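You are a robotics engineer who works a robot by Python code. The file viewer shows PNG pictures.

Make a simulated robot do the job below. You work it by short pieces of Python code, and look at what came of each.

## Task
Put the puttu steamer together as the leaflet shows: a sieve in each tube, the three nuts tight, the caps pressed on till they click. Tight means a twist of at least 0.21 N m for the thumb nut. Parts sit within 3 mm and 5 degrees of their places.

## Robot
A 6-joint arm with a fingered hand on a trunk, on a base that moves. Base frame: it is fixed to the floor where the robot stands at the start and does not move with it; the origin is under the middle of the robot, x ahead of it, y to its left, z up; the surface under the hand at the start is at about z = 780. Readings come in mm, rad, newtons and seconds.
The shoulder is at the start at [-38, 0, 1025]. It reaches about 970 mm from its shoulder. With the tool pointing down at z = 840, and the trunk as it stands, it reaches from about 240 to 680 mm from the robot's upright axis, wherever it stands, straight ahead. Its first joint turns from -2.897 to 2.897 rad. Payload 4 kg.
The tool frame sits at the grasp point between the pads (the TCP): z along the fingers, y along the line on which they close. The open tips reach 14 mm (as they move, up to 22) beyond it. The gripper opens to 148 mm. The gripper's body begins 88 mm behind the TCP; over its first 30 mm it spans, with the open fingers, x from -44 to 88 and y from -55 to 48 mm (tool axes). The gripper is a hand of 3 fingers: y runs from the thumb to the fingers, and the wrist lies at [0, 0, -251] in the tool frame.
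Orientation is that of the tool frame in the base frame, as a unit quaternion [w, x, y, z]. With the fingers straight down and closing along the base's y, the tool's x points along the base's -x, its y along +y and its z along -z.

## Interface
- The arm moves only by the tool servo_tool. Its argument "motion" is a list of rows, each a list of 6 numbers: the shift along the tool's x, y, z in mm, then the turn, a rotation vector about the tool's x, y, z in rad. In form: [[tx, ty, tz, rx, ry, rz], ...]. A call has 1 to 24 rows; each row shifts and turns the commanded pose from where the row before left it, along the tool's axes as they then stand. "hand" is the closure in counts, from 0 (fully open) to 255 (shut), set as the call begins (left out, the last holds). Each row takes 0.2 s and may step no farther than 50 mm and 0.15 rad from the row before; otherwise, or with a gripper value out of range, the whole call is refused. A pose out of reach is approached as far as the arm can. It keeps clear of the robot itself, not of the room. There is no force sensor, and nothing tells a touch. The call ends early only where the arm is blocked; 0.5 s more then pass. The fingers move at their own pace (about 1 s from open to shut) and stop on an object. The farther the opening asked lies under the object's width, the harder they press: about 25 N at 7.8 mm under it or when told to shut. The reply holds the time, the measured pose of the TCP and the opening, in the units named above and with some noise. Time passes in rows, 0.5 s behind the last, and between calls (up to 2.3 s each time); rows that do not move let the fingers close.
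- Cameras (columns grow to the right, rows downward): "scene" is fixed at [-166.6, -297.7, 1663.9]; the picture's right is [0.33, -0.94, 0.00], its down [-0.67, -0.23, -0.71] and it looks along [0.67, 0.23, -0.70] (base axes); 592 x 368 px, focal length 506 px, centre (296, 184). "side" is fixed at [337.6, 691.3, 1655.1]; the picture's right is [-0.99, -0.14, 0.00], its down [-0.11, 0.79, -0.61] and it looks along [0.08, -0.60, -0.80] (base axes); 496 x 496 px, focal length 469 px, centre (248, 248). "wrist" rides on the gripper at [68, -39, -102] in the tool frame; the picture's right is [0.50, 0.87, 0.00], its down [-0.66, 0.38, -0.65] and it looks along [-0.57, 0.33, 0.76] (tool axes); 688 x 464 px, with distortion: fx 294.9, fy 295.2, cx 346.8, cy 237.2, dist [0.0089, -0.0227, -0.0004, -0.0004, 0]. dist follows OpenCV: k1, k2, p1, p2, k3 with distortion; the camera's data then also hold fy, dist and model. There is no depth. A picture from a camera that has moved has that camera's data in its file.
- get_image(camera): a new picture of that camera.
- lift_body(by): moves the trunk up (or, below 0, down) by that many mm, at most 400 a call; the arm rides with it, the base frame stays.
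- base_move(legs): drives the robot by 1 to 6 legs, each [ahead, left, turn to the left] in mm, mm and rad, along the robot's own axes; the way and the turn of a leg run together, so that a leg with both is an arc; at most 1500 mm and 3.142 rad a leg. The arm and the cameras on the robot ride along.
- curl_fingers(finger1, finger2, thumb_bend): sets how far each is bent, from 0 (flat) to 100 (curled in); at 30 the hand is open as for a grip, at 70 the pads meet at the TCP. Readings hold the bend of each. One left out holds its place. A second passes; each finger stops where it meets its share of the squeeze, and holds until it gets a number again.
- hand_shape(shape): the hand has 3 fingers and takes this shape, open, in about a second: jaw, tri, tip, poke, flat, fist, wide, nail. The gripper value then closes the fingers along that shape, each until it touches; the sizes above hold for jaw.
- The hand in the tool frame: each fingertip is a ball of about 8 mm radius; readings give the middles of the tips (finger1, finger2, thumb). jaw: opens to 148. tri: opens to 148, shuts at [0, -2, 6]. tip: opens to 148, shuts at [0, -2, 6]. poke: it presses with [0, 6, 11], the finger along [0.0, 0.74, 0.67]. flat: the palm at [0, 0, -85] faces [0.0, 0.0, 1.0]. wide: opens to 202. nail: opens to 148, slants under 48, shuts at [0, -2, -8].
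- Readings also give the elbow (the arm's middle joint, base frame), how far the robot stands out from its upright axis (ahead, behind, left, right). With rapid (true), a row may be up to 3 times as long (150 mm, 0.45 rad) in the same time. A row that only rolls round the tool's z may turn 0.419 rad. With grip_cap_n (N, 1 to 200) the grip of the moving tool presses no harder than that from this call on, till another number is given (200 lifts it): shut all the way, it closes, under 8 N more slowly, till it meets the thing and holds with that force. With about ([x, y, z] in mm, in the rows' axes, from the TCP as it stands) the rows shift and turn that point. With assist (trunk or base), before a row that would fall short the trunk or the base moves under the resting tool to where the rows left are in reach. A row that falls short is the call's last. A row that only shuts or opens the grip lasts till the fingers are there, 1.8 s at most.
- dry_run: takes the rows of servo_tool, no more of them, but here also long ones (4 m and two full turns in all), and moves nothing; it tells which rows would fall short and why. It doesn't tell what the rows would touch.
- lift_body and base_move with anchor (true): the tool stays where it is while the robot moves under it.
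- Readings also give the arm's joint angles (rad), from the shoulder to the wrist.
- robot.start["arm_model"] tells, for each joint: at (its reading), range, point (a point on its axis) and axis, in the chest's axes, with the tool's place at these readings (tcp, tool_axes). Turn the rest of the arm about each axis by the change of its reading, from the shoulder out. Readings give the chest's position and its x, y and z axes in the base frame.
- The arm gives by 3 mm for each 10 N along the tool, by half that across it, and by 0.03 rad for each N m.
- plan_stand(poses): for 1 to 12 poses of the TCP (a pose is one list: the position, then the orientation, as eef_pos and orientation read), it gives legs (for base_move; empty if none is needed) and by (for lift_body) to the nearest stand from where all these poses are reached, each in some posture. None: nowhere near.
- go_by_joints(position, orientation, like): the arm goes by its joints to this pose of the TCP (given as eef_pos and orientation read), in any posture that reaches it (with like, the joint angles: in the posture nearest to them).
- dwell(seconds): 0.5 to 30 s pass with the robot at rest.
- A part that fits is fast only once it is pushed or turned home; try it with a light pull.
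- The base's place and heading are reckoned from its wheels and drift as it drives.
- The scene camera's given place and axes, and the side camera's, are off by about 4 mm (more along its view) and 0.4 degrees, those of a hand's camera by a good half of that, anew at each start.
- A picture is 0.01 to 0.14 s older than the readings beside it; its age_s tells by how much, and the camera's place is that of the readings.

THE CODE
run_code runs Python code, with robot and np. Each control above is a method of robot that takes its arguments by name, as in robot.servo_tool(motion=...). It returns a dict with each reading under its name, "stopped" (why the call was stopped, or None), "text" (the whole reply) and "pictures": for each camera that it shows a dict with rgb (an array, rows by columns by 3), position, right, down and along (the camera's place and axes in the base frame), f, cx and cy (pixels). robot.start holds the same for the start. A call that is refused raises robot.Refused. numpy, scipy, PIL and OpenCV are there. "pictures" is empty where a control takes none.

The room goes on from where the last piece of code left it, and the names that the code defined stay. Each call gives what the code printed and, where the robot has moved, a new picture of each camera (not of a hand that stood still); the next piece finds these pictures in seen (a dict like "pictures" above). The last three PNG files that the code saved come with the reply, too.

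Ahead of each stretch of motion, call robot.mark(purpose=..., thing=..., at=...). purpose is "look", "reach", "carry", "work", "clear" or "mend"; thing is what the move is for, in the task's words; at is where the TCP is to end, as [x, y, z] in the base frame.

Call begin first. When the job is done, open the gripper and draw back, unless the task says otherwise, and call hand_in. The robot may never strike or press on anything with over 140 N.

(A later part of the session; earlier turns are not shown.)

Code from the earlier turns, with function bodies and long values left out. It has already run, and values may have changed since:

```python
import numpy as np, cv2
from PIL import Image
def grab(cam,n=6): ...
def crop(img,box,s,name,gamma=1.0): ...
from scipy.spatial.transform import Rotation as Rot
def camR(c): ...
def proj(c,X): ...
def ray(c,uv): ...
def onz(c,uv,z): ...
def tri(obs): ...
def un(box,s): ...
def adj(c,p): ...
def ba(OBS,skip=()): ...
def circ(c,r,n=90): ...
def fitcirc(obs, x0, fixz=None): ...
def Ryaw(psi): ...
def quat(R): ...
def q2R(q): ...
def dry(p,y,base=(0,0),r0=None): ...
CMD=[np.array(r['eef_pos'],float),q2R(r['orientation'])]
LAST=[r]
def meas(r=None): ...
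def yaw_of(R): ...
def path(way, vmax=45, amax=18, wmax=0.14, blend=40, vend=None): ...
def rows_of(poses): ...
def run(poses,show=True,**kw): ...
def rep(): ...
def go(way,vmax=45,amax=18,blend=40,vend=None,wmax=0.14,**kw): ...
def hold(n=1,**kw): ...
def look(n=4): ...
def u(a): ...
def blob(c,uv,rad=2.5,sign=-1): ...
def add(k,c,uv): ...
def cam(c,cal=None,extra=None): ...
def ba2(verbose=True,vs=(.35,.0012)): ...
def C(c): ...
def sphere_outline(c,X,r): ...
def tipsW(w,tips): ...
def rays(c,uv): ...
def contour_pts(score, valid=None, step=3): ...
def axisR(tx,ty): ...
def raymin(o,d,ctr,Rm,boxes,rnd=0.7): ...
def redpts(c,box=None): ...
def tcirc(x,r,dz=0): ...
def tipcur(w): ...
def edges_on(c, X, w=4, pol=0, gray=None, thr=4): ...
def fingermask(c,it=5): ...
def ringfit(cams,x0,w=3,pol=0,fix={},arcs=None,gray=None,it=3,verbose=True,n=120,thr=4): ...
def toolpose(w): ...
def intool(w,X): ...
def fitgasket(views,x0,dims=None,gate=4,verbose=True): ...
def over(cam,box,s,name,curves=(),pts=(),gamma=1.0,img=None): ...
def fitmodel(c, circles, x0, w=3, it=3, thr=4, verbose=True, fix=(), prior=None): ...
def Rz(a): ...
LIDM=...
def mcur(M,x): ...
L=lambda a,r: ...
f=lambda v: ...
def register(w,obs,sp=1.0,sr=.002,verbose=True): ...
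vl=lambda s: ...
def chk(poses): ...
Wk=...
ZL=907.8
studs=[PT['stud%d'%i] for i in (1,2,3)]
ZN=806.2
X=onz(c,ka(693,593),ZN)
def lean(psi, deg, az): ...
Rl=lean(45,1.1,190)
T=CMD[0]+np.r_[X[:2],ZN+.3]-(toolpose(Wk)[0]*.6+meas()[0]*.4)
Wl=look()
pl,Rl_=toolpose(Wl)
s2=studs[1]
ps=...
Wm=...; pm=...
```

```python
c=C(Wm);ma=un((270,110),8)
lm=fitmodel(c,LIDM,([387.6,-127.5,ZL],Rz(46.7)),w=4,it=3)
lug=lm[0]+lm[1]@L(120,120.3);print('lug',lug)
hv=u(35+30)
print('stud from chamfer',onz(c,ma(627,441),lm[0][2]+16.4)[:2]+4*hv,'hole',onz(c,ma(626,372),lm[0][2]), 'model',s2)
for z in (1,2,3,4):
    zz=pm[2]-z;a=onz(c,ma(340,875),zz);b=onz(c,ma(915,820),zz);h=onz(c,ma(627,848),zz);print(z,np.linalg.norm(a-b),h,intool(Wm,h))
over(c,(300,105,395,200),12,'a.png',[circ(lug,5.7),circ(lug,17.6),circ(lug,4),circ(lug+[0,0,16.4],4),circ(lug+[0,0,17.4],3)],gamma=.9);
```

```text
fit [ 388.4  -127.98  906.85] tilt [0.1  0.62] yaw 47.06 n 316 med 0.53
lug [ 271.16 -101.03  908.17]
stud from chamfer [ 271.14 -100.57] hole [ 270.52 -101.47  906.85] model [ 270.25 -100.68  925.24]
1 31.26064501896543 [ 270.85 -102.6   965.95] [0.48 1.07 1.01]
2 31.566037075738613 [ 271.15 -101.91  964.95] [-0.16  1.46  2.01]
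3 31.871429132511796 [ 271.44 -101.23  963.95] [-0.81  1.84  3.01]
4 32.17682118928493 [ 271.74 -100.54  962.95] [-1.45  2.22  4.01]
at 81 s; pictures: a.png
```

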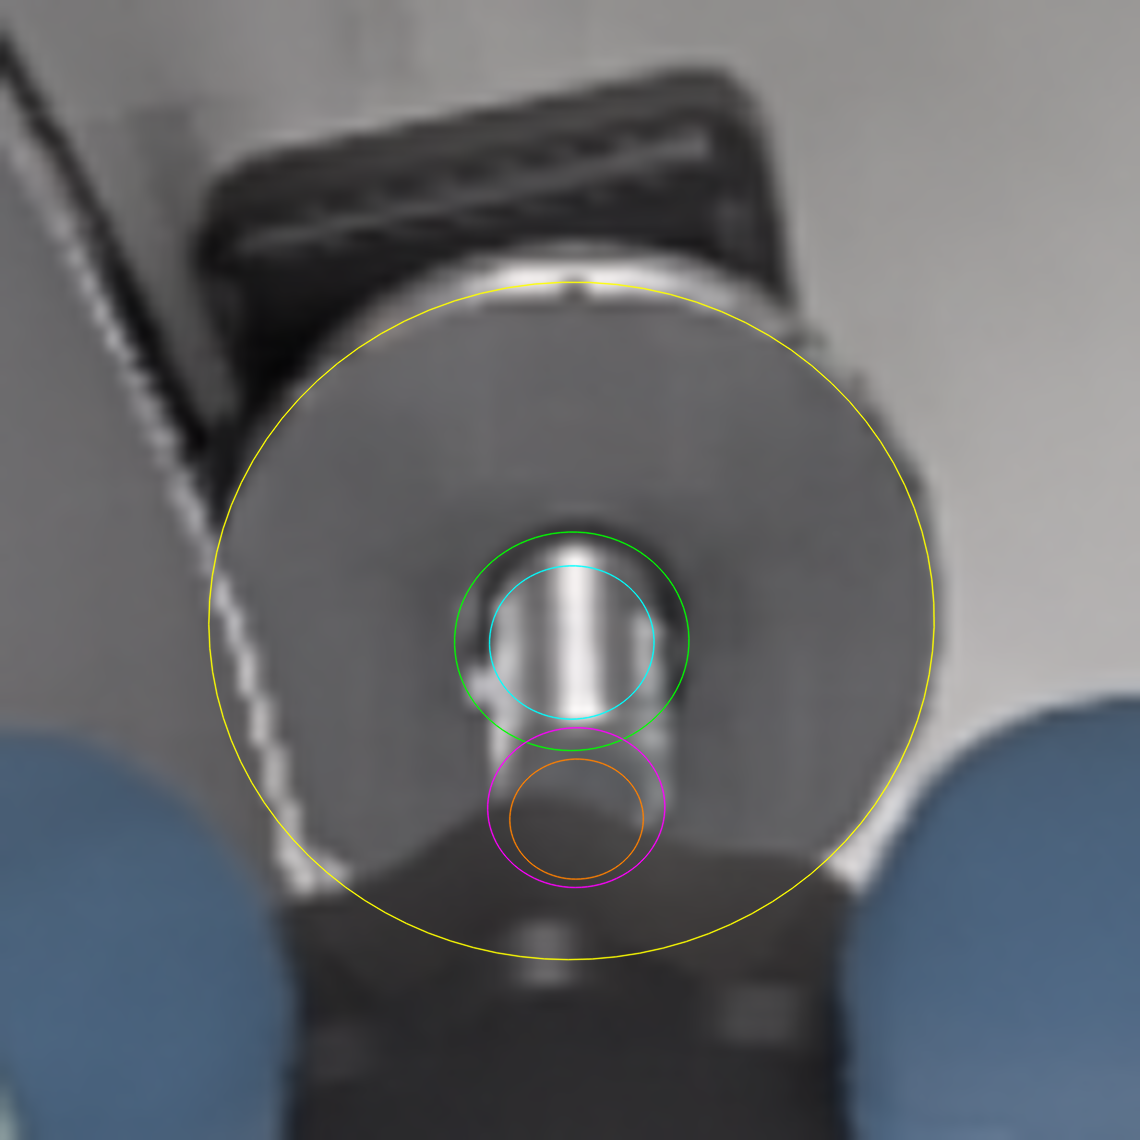

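```python
T=CMD[0]+[-.25,.6,0]
go([(T+[0,0,-15],35),(T+[0,0,-27.5],35)],vmax=7,amax=4,blend=3)
Wn=look();pn,Rn=toolpose(Wn);print(pn-CMD[0])
def nutview(w,name='a.png',extra=()):
    p,R=toolpose(w);return over(C(w),(280,130,415,270),7,name,[p+circ([0,0,2],15.5)@R.T,p+circ([0,0,2],4.5)@R.T]+list(extra),gamma=.6)
nutview(Wn);
```

```text
t 82.9 pos [ 269.5 -100.8  939.8] err [-1.5  -1.22 -0.7 ] rot err deg [0.05 0.62 0.17] yaw 35.2 w 27.1 tips [[18.4, 10.1, 6.0], [-17.4, 11.8, 4.5], [-0.9, -19.0, 4.9]] j [0.56, 0.108, 0.0, 2.531, 0.152, 0.412, -2.878]
[-0.49 -1.63  0.22]
at 83 s; pictures: scene, wrist, side, a.png
```

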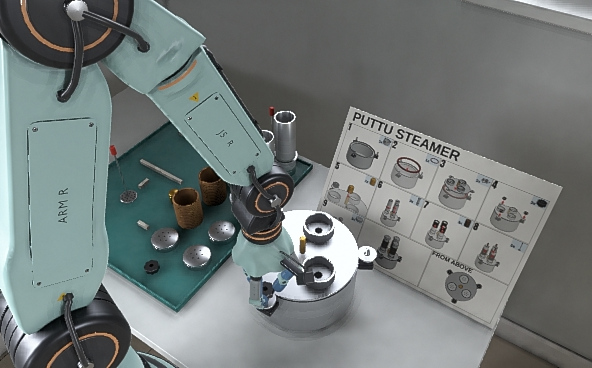

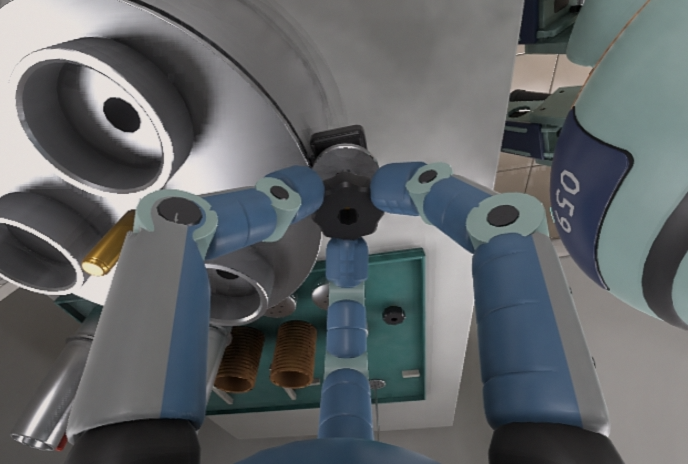

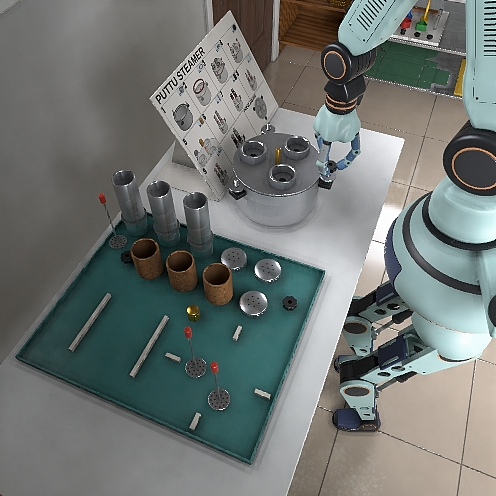

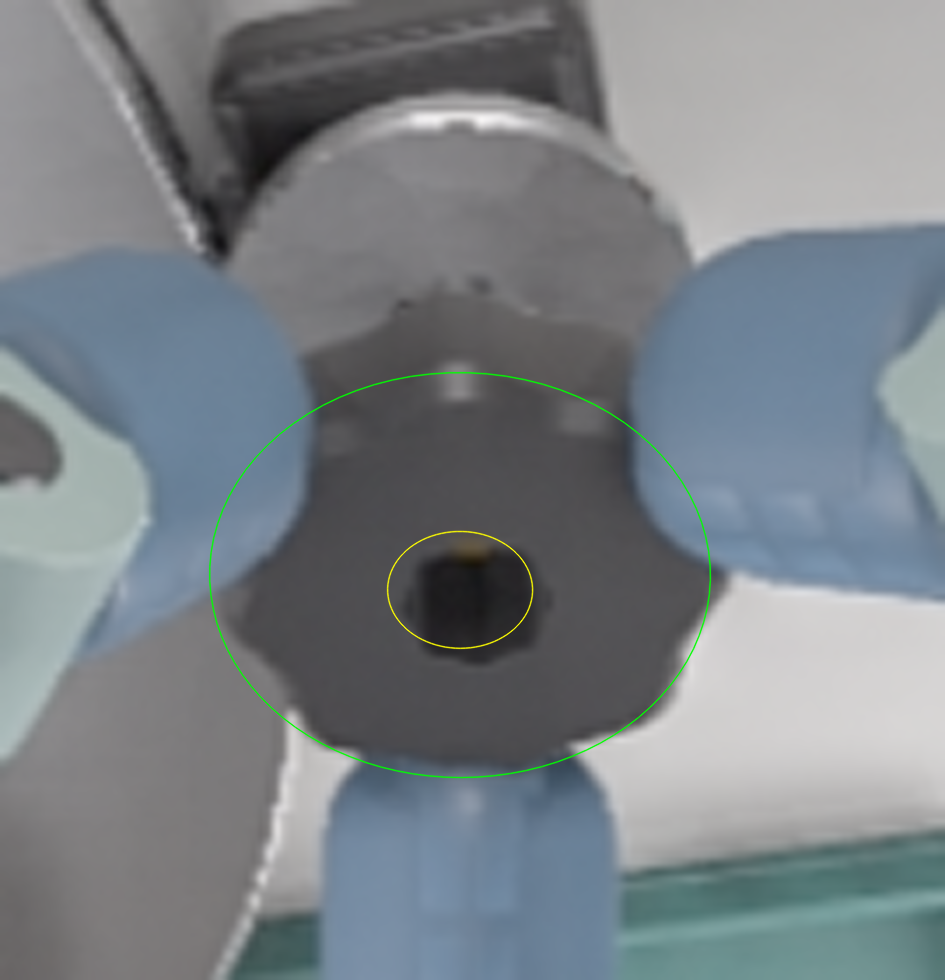

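```python
for i in range(3):
    go([(CMD[0]+[0,0,-5],35)],vmax=3,amax=3)
    Wn=look(2);pn,Rn=toolpose(Wn);e=(pn[2]+meas()[0][2])/2-CMD[0][2];print(pn,e)
    if e>1.2:break
nutview(Wn);
```

```text
t 83.6 pos [ 269.8 -101.4  936. ] err [-1.2  -1.82  0.5 ] rot err deg [0.05 0.62 0.17] yaw 35.2 w 27.1 tips [[18.4, 10.1, 6.0], [-17.4, 11.8, 4.5], [-0.9, -19.0, 4.9]] j [0.559, 0.122, 0.0, 2.532, 0.155, 0.398, -2.882]
[ 269.69 -101.61  937.12] 1.0576448473029814
t 84.5 pos [ 269.7 -102.   930.7] err [-1.3  -2.42  0.2 ] rot err deg [0.05 0.62 0.17] yaw 35.2 w 27.1 tips [[16.8, 10.3, 5.6], [-17.0, 9.6, 4.6], [0.7, -19.7, 4.9]] j [0.557, 0.141, 0.0, 2.536, 0.164, 0.375, -2.889]
[ 271.75 -102.42  931.65] 0.6764378970726739
t 85.2 pos [ 269.9 -102.1  930. ] err [-1.1  -2.52  4.5 ] rot err deg [0.05 0.62 0.17] yaw 35.2 w 27.8 tips [[17.6, 10.0, 4.6], [-17.0, 9.6, 4.6], [0.7, -19.7, 4.9]] j [0.555, 0.147, 0.0, 2.536, 0.164, 0.37, -2.889]
[ 270.81 -101.23  929.27] 4.137224594019472
at 85 s; pictures: scene, wrist, side, a.png
```

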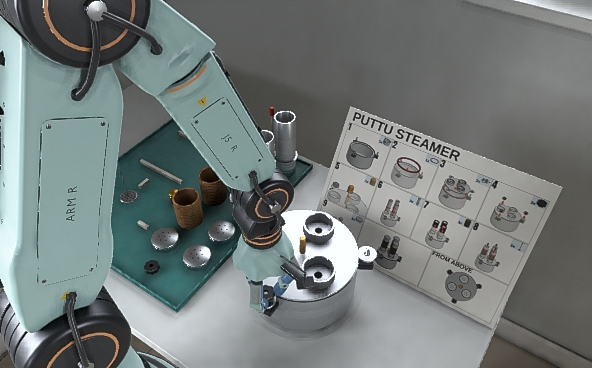

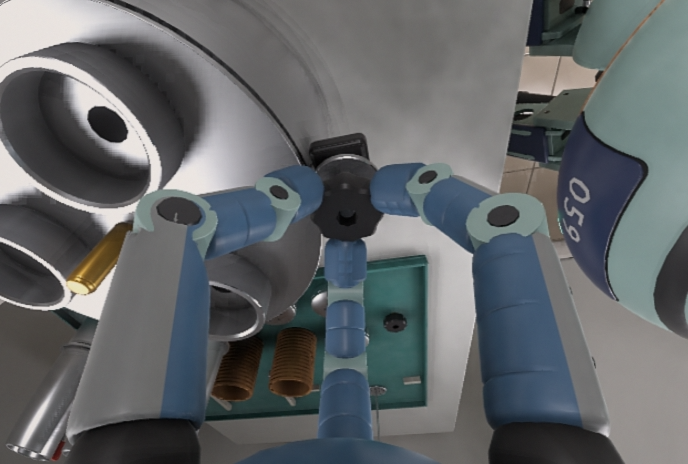

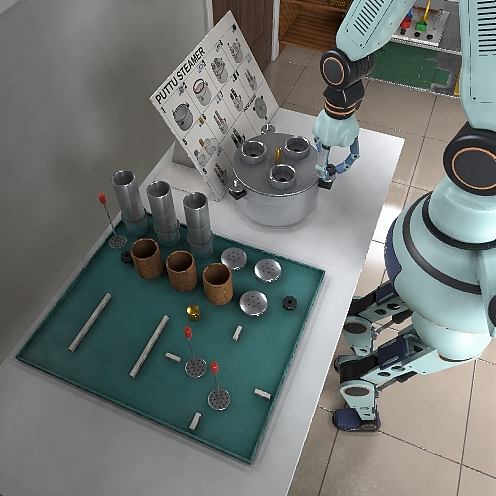

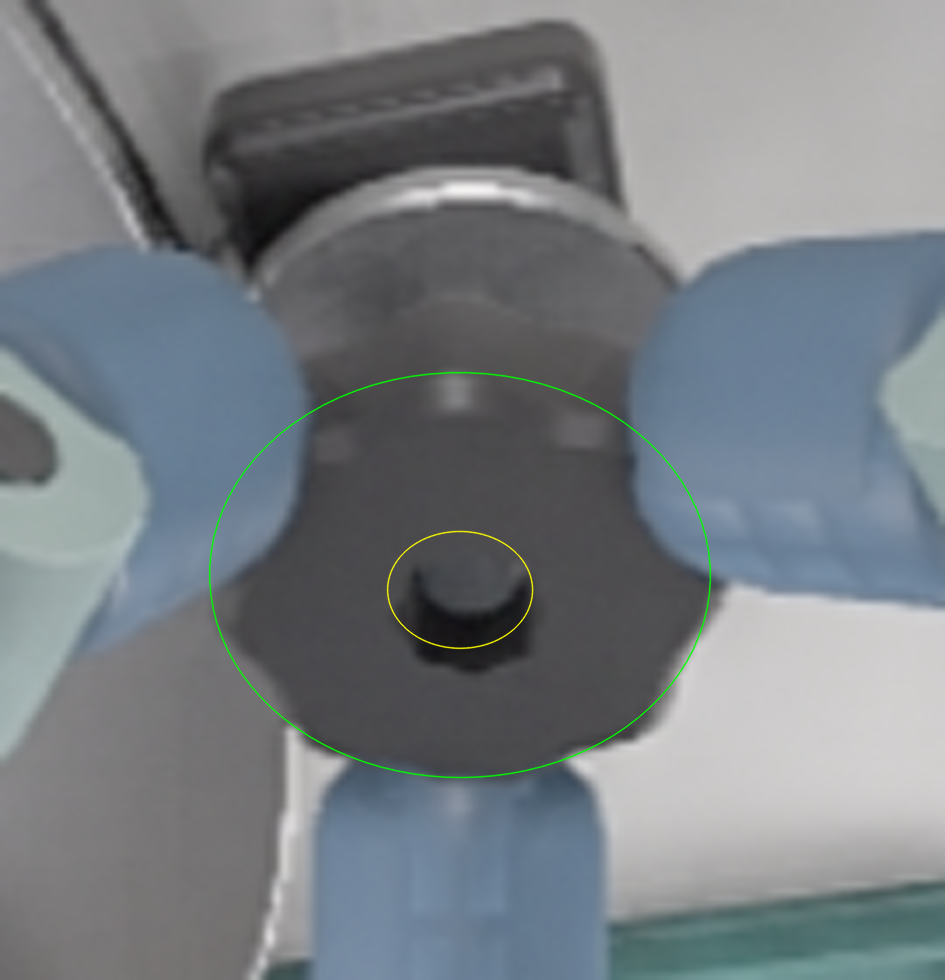

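```python
def turn(deg,dz=0,step=20,show=True,**kw):
    # clockwise seen from above = positive roll about the tool's z
    n=max(2,int(np.ceil(abs(deg)/step))+1);w=np.ones(n);w[0]=w[-1]=.55;f=np.cumsum(w)/w.sum()
    p,R=CMD[0].copy(),CMD[1].copy()
    if dz==0 or abs(deg)/w.sum()<=8.4:
        return run([(p+[0,0,dz*t],R@Rz(deg*t)) for t in f],show=show,**kw)
    return run([(p+[0,0,dz],R)]+[(p+[0,0,dz],R@Rz(deg*t)) for t in f],show=show,**kw)
robot.mark(purpose='work',thing='thumb nut (screw on)',at=[float(s2[0]),float(s2[1]),927])
Sref=grab('scene',3);Sref['name']='scene'
ims=[nutview(Wn,None)]
turn(100,dz=1.5)
w=look(2);print(toolpose(w)[0]);ims.append(nutview(w,None))
Image.fromarray(np.hstack(ims)).resize((1400,726)).save('a.png')
```

```text
t 87.0 pos [ 269.4 -101.6  929.9] err [-1.6  -2.02  2.9 ] rot err deg [0.22 0.13 0.32] yaw -64.7 w 27.8 tips [[17.6, 10.0, 4.6], [-17.0, 9.6, 4.6], [0.7, -19.7, 4.9]] j [0.56, 0.143, 0.0, 2.539, 0.187, 0.367, -1.171]
[ 271.44 -100.79  929.58]
at 87 s; pictures: scene, wrist, side, a.png
```

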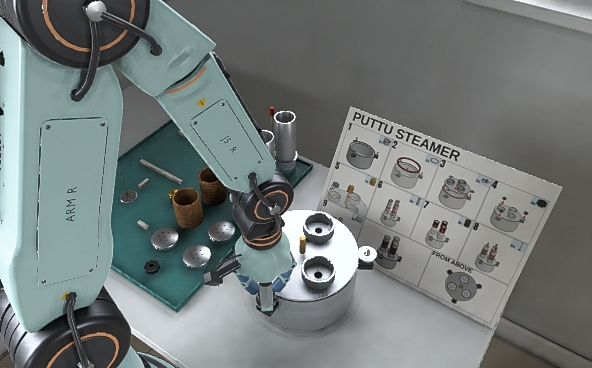

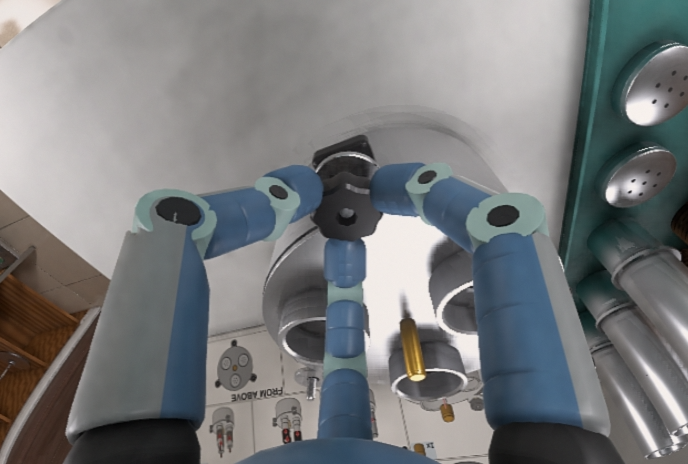

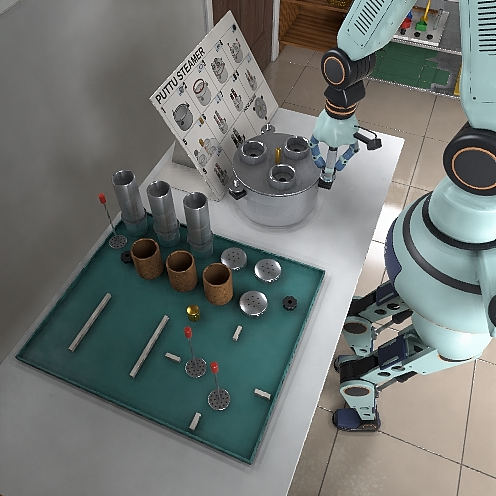

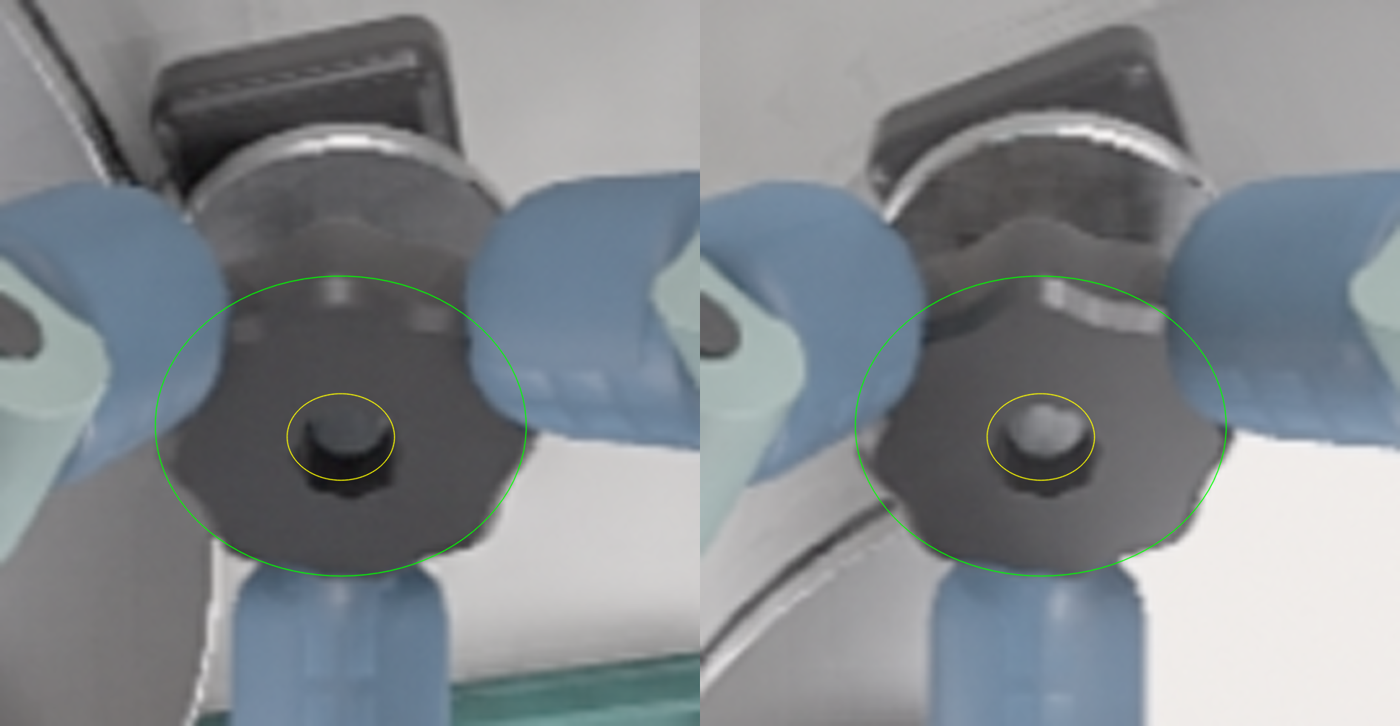

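```python
def potshift():
    s=grab('scene',2);out=[]
    for box in [(358,243,378,272),(300,315,350,336)]:
        x0,y0,x1,y1=box;a=Sref['rgb'][y0:y1,x0:x1].mean(2).astype(np.float32);b=s['rgb'][y0:y1,x0:x1].mean(2).astype(np.float32)
        try:out.append(cv2.findTransformECC(a,b,np.eye(2,3,dtype=np.float32),cv2.MOTION_TRANSLATION)[1][:,2])
        except Exception as e:out.append(None)
    return out
ims=[]
for i in range(2):
    turn(112)
    w=look(2);print(toolpose(w)[0],potshift());ims.append(nutview(w,None))
Image.fromarray(np.hstack(ims)).resize((1400,726)).save('a.png')
```

```text
t 88.7 pos [269.  -99.4 929.9] err [-2.    0.18  2.9 ] rot err deg [0.11 0.23 0.09] yaw -176.9 w 27.6 tips [[18.2, 10.0, 5.4], [-19.0, 10.7, 5.0], [0.7, -19.7, 4.9]] j [0.559, 0.145, 0.0, 2.539, 0.185, 0.365, 0.791]
[ 271.86 -100.16  930.09] [array([ 0.02, -0.02], dtype=float32), array([-0.5 ,  0.22], dtype=float32)]
t 90.5 pos [ 270.  -101.2  929.7] err [-1.   -1.62  2.7 ] rot err deg [ 0.07 -0.09 -0.06] yaw 70.9 w 27.1 tips [[18.2, 10.0, 5.4], [-17.7, 10.2, 5.0], [0.7, -19.7, 4.9]] j [0.557, 0.145, 0.0, 2.539, 0.183, 0.361, 2.751]
[ 272.16 -101.3   929.15] [array([-0.02, -0.03], dtype=float32), array([ 1.61, -0.81], dtype=float32)]
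at 90 s; pictures: scene, wrist, side, a.png
```

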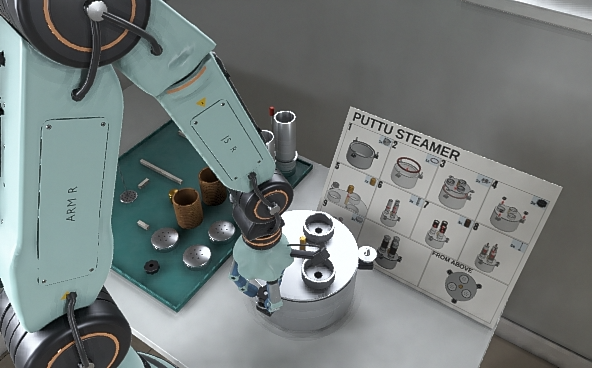

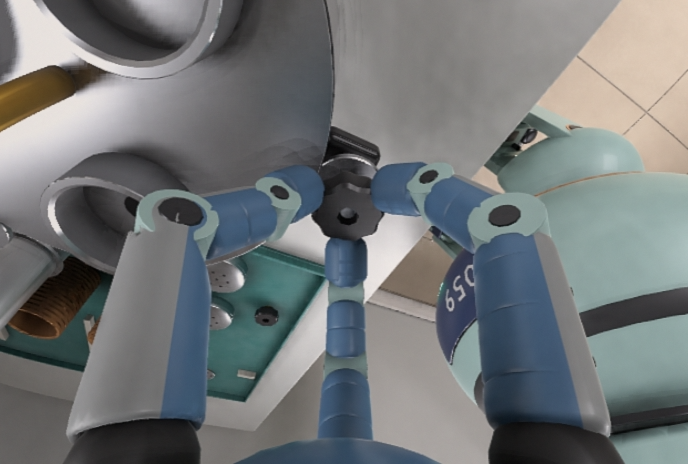

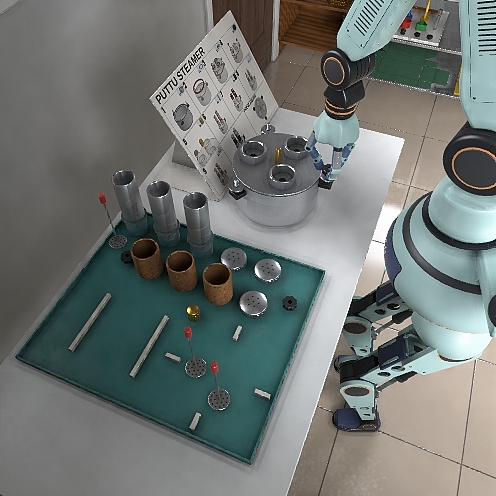

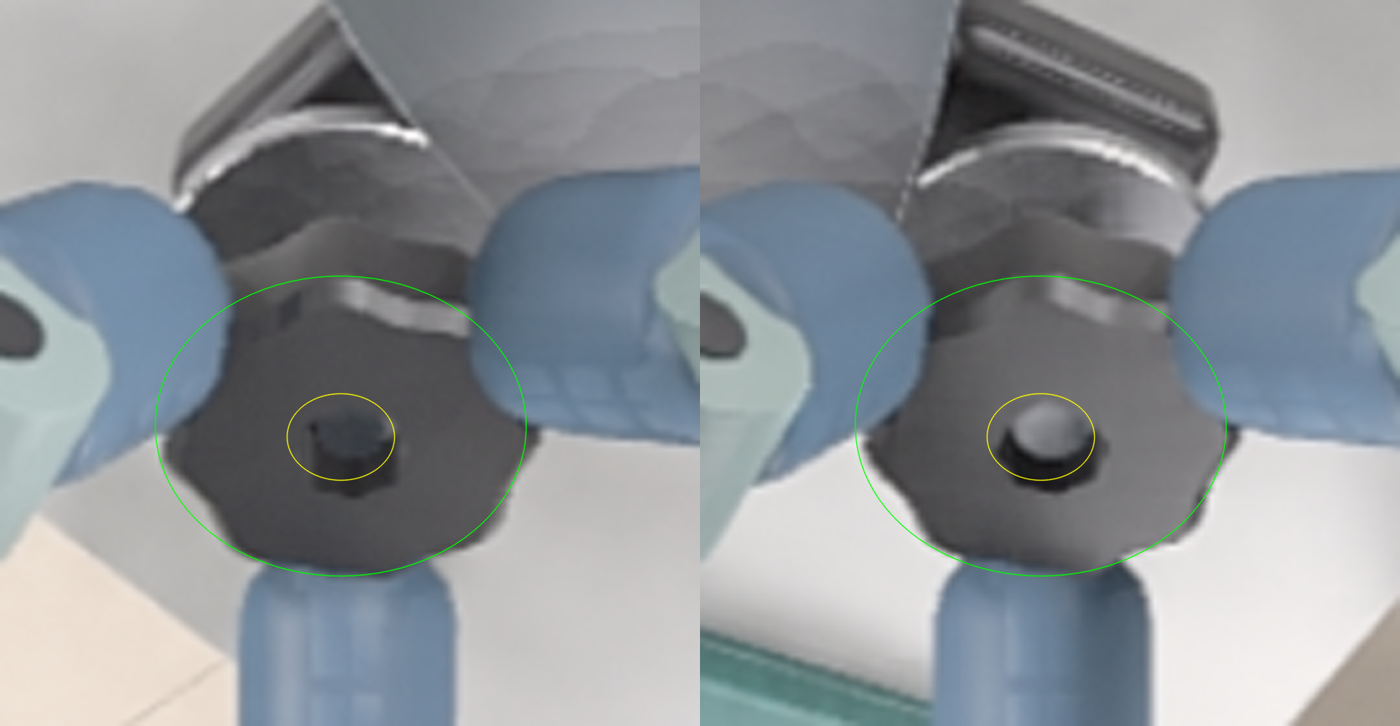

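```python
def rolls(deg,R,p,step=23):
    n=max(2,int(np.ceil(abs(deg)/step+.9)));w=np.ones(n);w[0]=w[-1]=.55;f=np.cumsum(w)/w.sum()
    return [(p,R@Rz(deg*t)) for t in f]
def rewind(deg=315,dp=(0,0,0),hand=186):
    p,R=CMD[0].copy(),CMD[1].copy();dp=np.array(dp,float)
    ps=[(p,R)]+rolls(-deg,R,p)
    if np.abs(dp).max()>0: ps.append((p+dp,ps[-1][1]))
    return run(ps,hand=hand)
def gripturn(deg,cap=14,step=20):
    p,R=CMD[0].copy(),CMD[1].copy()
    return run([(p,R)]+rolls(deg,R,p,step),hand=255,grip_cap_n=cap)
rewind(315,(0,0.3,-.5))
w=look(2);print(toolpose(w)[0]);ims=[nutview(w,None)]
gripturn(105)
w=look(2);print(toolpose(w)[0],potshift());ims.append(nutview(w,None))
Image.fromarray(np.hstack(ims)).resize((1400,726)).save('a.png')
```

```text
t 94.9 pos [ 270.2 -100.2  926.4] err [-0.8  -0.92 -0.1 ] rot err deg [0.03 0.36 0.02] yaw 26.0 w 40.9 tips [[25.0, 14.6, 5.9], [-25.3, 14.2, 6.1], [-0.5, -28.6, 6.0]] j [0.553, 0.154, 0.0, 2.541, 0.176, 0.354, -2.738]
[ 271.07 -100.49  926.49]
t 97.6 pos [ 271.  -101.4  925.5] err [-0.   -2.12 -1.  ] rot err deg [ 0.36  0.44 -0.29] yaw -79.3 w 25.5 tips [[17.9, 10.0, 6.3], [-16.4, 9.0, 6.1], [-0.5, -21.4, 6.5]] j [0.553, 0.157, 0.0, 2.536, 0.178, 0.36, -0.902]
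[271.02 -99.44 926.17] [array([-0.24,  0.25], dtype=float32), array([ 1.25, -0.6 ], dtype=float32)]
at 98 s; pictures: scene, wrist, side, a.png
```

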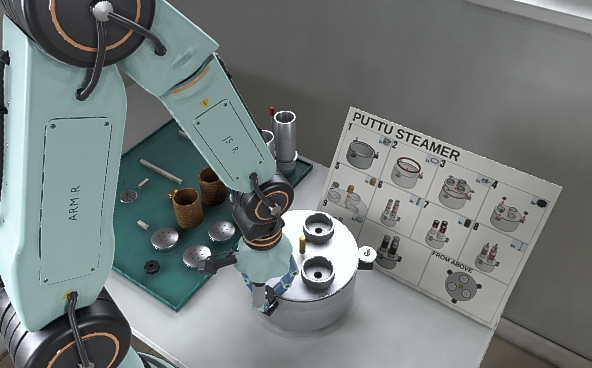

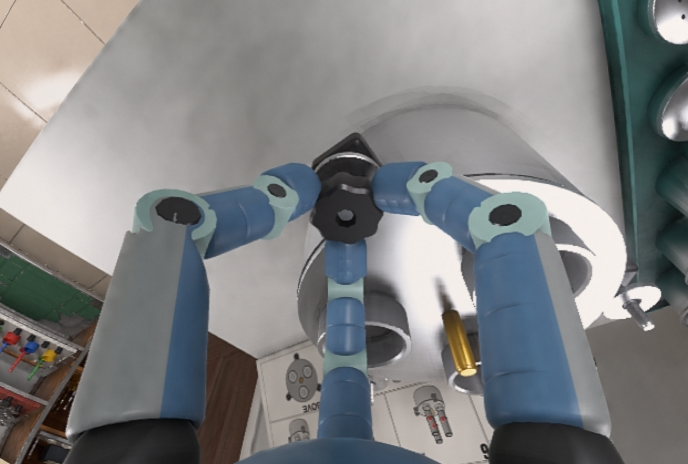

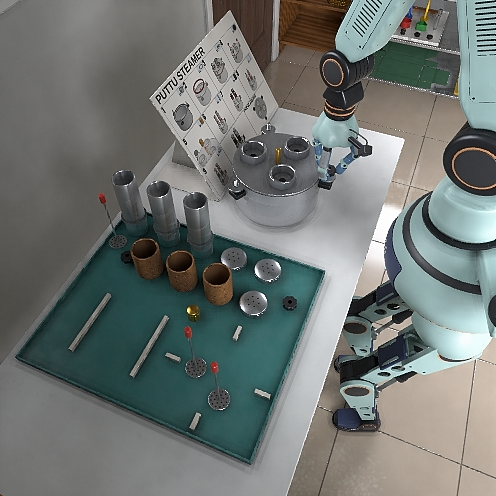

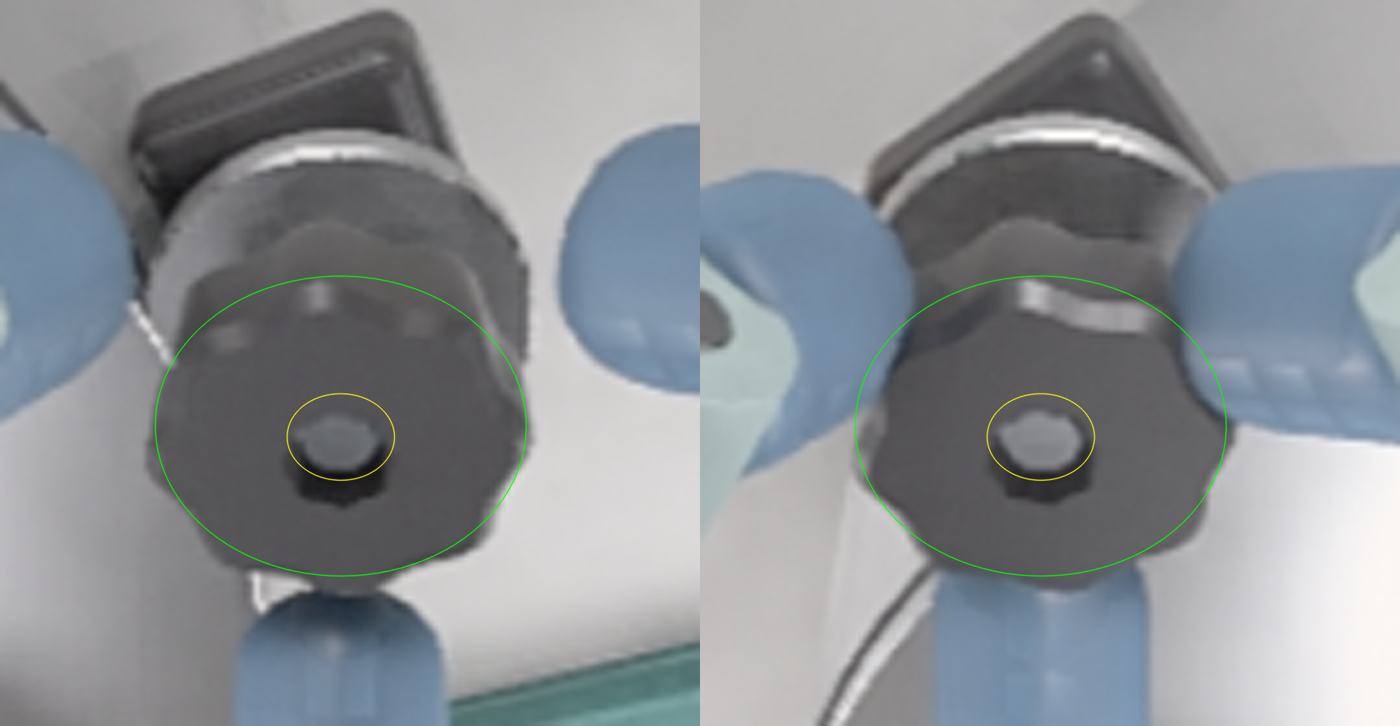

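```python
def lidpose(w,x0=None,verbose=True):
    global LP
    LP=fitmodel(C(w),LIDM,x0 or LP,w=4,it=3,verbose=verbose);return LP
LP=lm;lidpose(w)
ims=[nutview(w,None)]
turn(25)
w=look(2);print(toolpose(w)[0],potshift());ims.append(nutview(w,None));lidpose(w)
Image.fromarray(np.hstack(ims)).resize((1400,726)).save('a.png')
```

```text
fit [ 387.56 -125.89  908.36] tilt [ 0.29 -0.39] yaw 46.81 n 311 med 0.28
t 99.4 pos [ 270.7 -101.3  925.8] err [-0.3  -2.02 -0.7 ] rot err deg [0.29 0.37 0.19] yaw -103.8 w 25.6 tips [[18.3, 10.0, 5.0], [-18.6, 9.5, 6.5], [-0.5, -21.4, 6.5]] j [0.555, 0.155, 0.0, 2.538, 0.178, 0.36, -0.473]
[ 272.44 -100.2   927.48] [array([-0.25,  0.26], dtype=float32), array([-0.1 , -0.11], dtype=float32)]
fit [ 389.5  -126.88  909.08] tilt [-0.05 -0.53] yaw 46.49 n 268 med 0.45
at 99 s; pictures: scene, wrist, side, a.png
```

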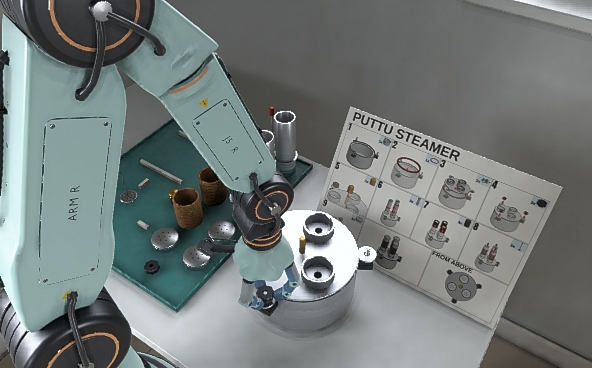

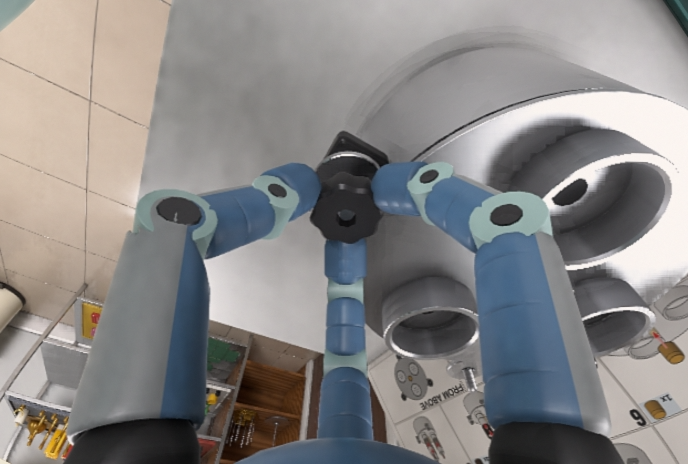

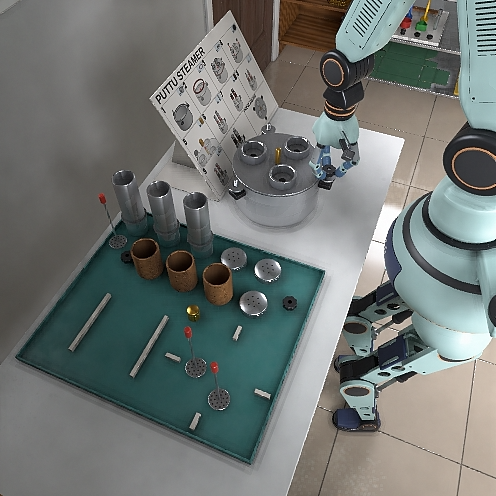

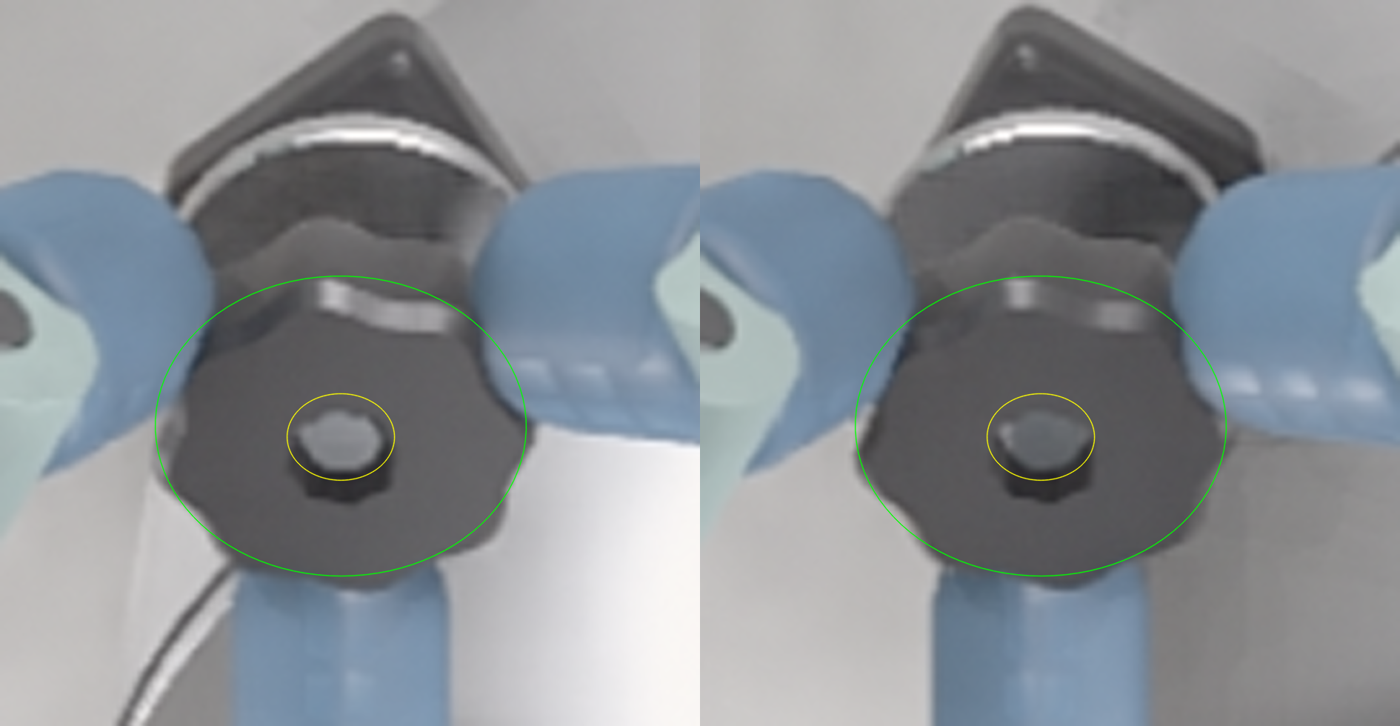

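```python
ims=[]
for a in (95,95):
    turn(a)
    w=look(2);print(toolpose(w)[0],potshift());ims.append(nutview(w,None))
Image.fromarray(np.hstack(ims)).resize((1400,726)).save('a.png')
```

```text
t 101.0 pos [269.5 -99.6 925.6] err [-1.5  -0.32 -0.9 ] rot err deg [ 0.26  0.19 -0.58] yaw 160.4 w 25.6 tips [[17.1, 11.8, 4.6], [-17.7, 9.2, 6.0], [-0.5, -19.6, 5.8]] j [0.553, 0.155, 0.0, 2.541, 0.185, 0.356, 1.189]
[270.13 -98.69 927.69] [array([-0.22,  0.3 ], dtype=float32), array([-0.19, -0.17], dtype=float32)]
t 102.9 pos [270.5 -99.2 926.2] err [-0.5   0.08 -0.3 ] rot err deg [ 0.36  0.5  -0.08] yaw 65.9 w 25.5 tips [[17.9, 9.8, 6.0], [-16.7, 10.3, 5.8], [-0.5, -19.6, 5.8]] j [0.553, 0.157, 0.0, 2.536, 0.18, 0.361, 2.845]
[271.85 -99.65 926.72] [array([-0.19,  0.2 ], dtype=float32), array([-0.45,  0.5 ], dtype=float32)]
at 103 s; pictures: scene, wrist, side, a.png
```

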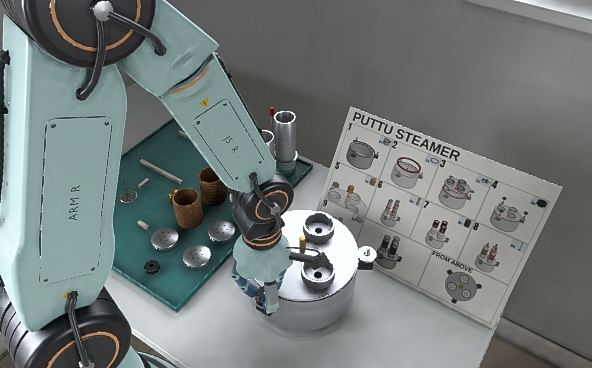

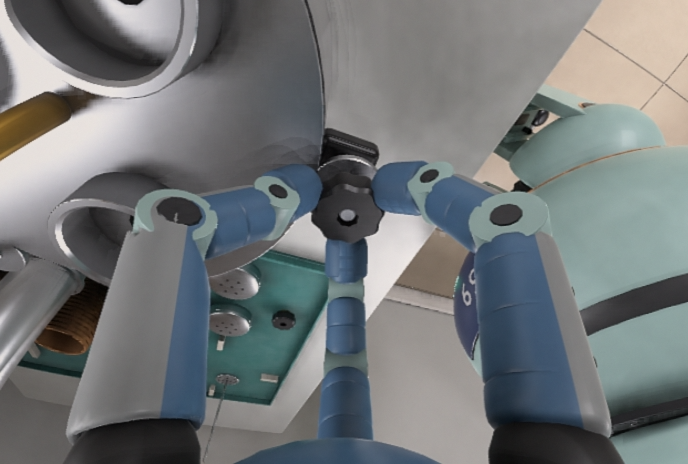

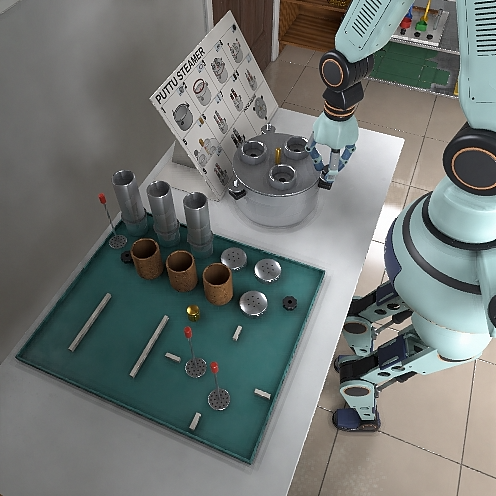

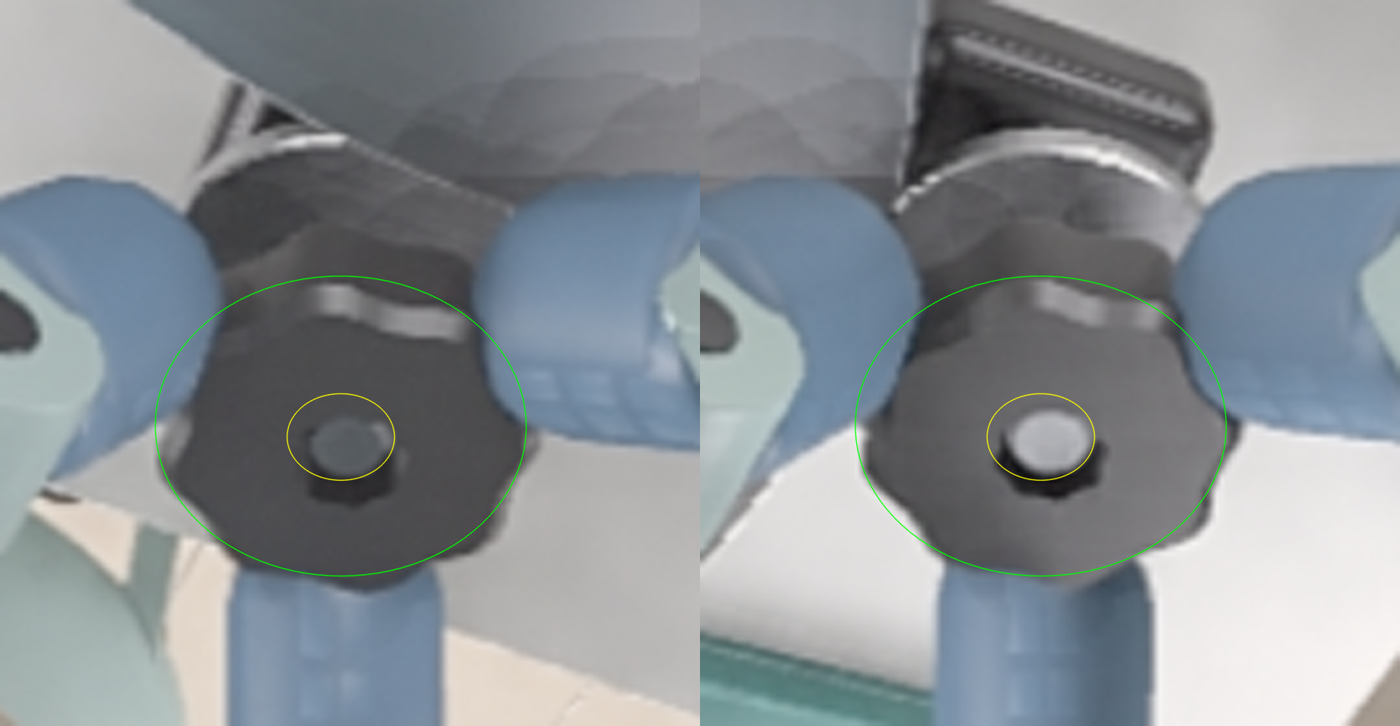

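```python
rewind(315,(0,0,-1))
ims=[]
gripturn(100);w=look(2);print(toolpose(w)[0],potshift());ims.append(nutview(w,None))
turn(70);w=look(2);print(toolpose(w)[0],potshift());ims.append(nutview(w,None))
Image.fromarray(np.hstack(ims)).resize((1400,726)).save('a.png')
```

```text
t 107.9 pos [268.7 -99.6 925.7] err [-2.3  -0.32  0.2 ] rot err deg [ 0.25  0.51 -0.27] yaw 20.7 w 41.4 tips [[24.9, 14.2, 5.6], [-24.5, 13.9, 6.1], [-0.3, -28.0, 6.2]] j [0.553, 0.157, 0.0, 2.538, 0.178, 0.358, -2.651]
t 110.3 pos [ 268.9 -100.   925.3] err [-2.1  -0.72 -0.2 ] rot err deg [ 0.38  0.28 -0.29] yaw -79.3 w 27.8 tips [[17.9, 10.8, 4.8], [-18.2, 10.1, 6.2], [-0.7, -21.7, 5.0]] j [0.559, 0.159, 0.0, 2.538, 0.195, 0.356, -0.927]
[271.11 -99.12 924.78] [array([-0.2 ,  0.19], dtype=float32), array([-0.52,  0.18], dtype=float32)]
t 112.3 pos [268.8 -99.5 925.6] err [-2.2  -0.22  0.1 ] rot err deg [ 0.3   0.2  -0.15] yaw -149.1 w 27.5 tips [[18.3, 9.9, 6.7], [-18.2, 10.1, 6.2], [-0.7, -21.7, 5.0]] j [0.555, 0.155, 0.0, 2.543, 0.188, 0.351, 0.304]
[271.73 -98.96 924.51] [array([-0.19,  0.23], dtype=float32), array([-0.53,  0.2 ], dtype=float32)]
at 112 s; pictures: scene, wrist, side, a.png
```

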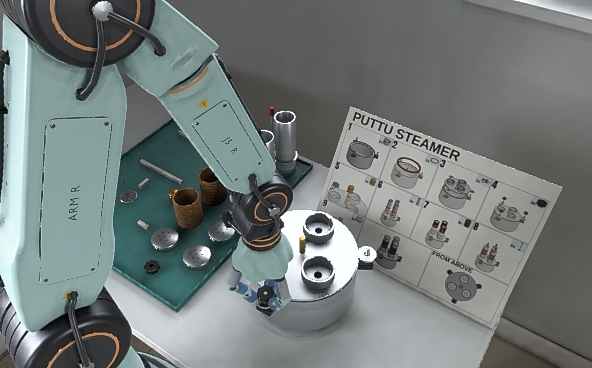

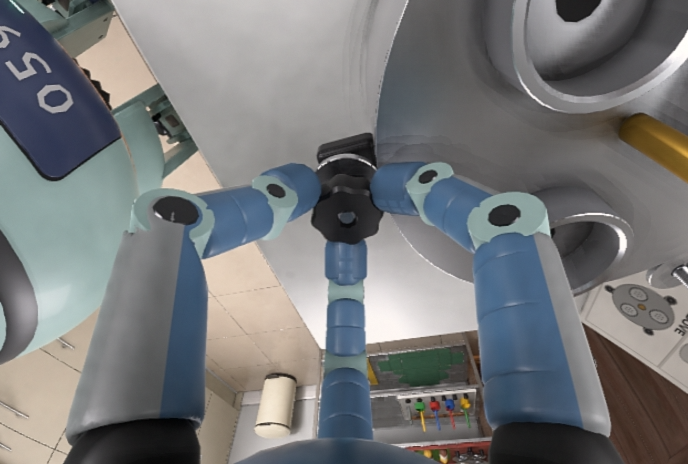

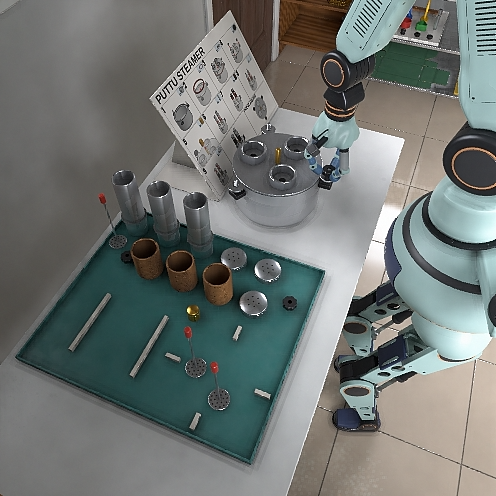

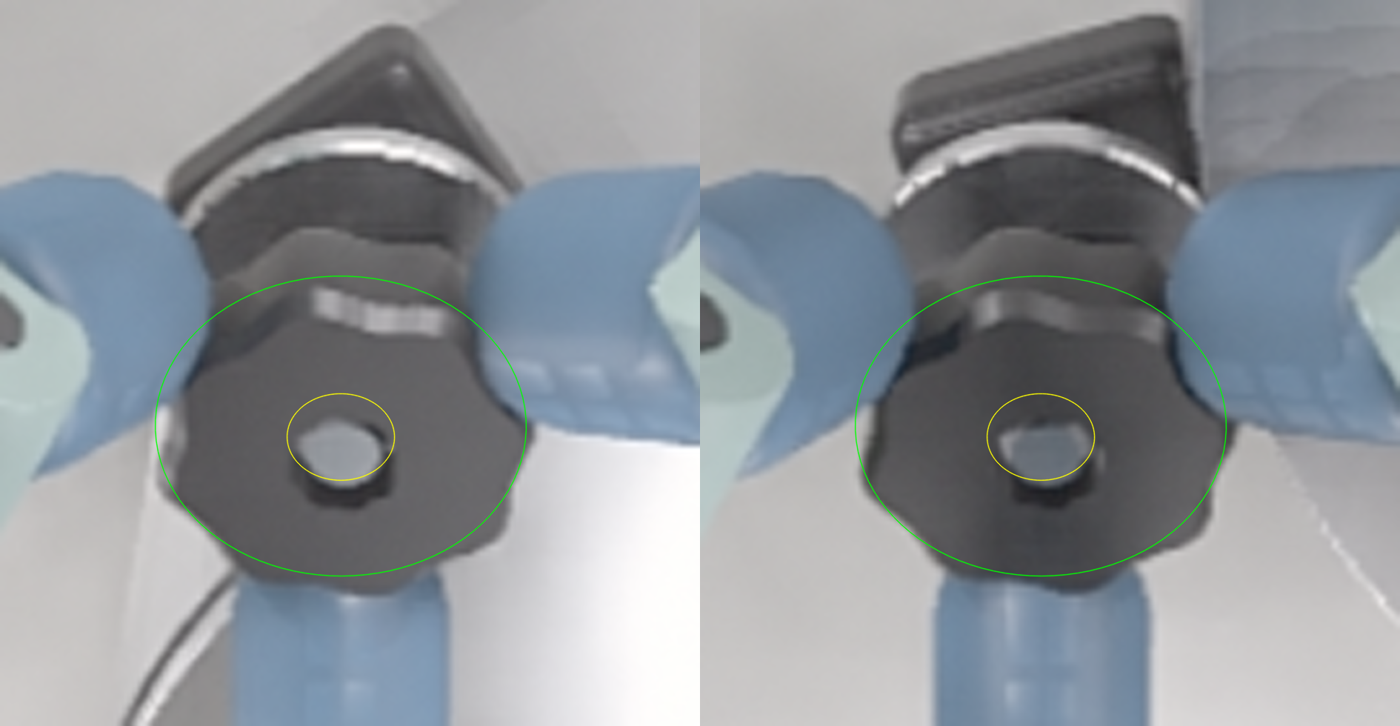

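```python
ims=[]
for a in (70,70):
    turn(a);w=look(2);print(toolpose(w)[0],potshift());ims.append(nutview(w,None))
Image.fromarray(np.hstack(ims)).resize((1400,726)).save('a.png')
```

```text
t 113.6 pos [269.1 -99.7 925.3] err [-1.9  -0.42 -0.2 ] rot err deg [ 0.41  0.46 -0.26] yaw 140.7 w 27.3 tips [[16.2, 9.9, 5.1], [-18.2, 10.1, 6.2], [-0.7, -21.7, 5.0]] j [0.557, 0.161, 0.0, 2.538, 0.192, 0.358, 1.522]
[272.21 -98.38 925.45] [array([-0.23,  0.28], dtype=float32), array([-0.22, -0.05], dtype=float32)]
t 115.3 pos [269.1 -99.6 925.4] err [-1.9  -0.32 -0.1 ] rot err deg [0.47 0.33 0.04] yaw 71.0 w 27.0 tips [[17.8, 9.4, 6.2], [-18.2, 10.1, 6.2], [-0.7, -20.7, 5.8]] j [0.557, 0.159, 0.0, 2.539, 0.19, 0.356, 2.742]
[270.08 -99.03 923.45] [array([-0.22,  0.3 ], dtype=float32), array([-0.2 , -0.06], dtype=float32)]
at 115 s; pictures: scene, wrist, side, a.png
```

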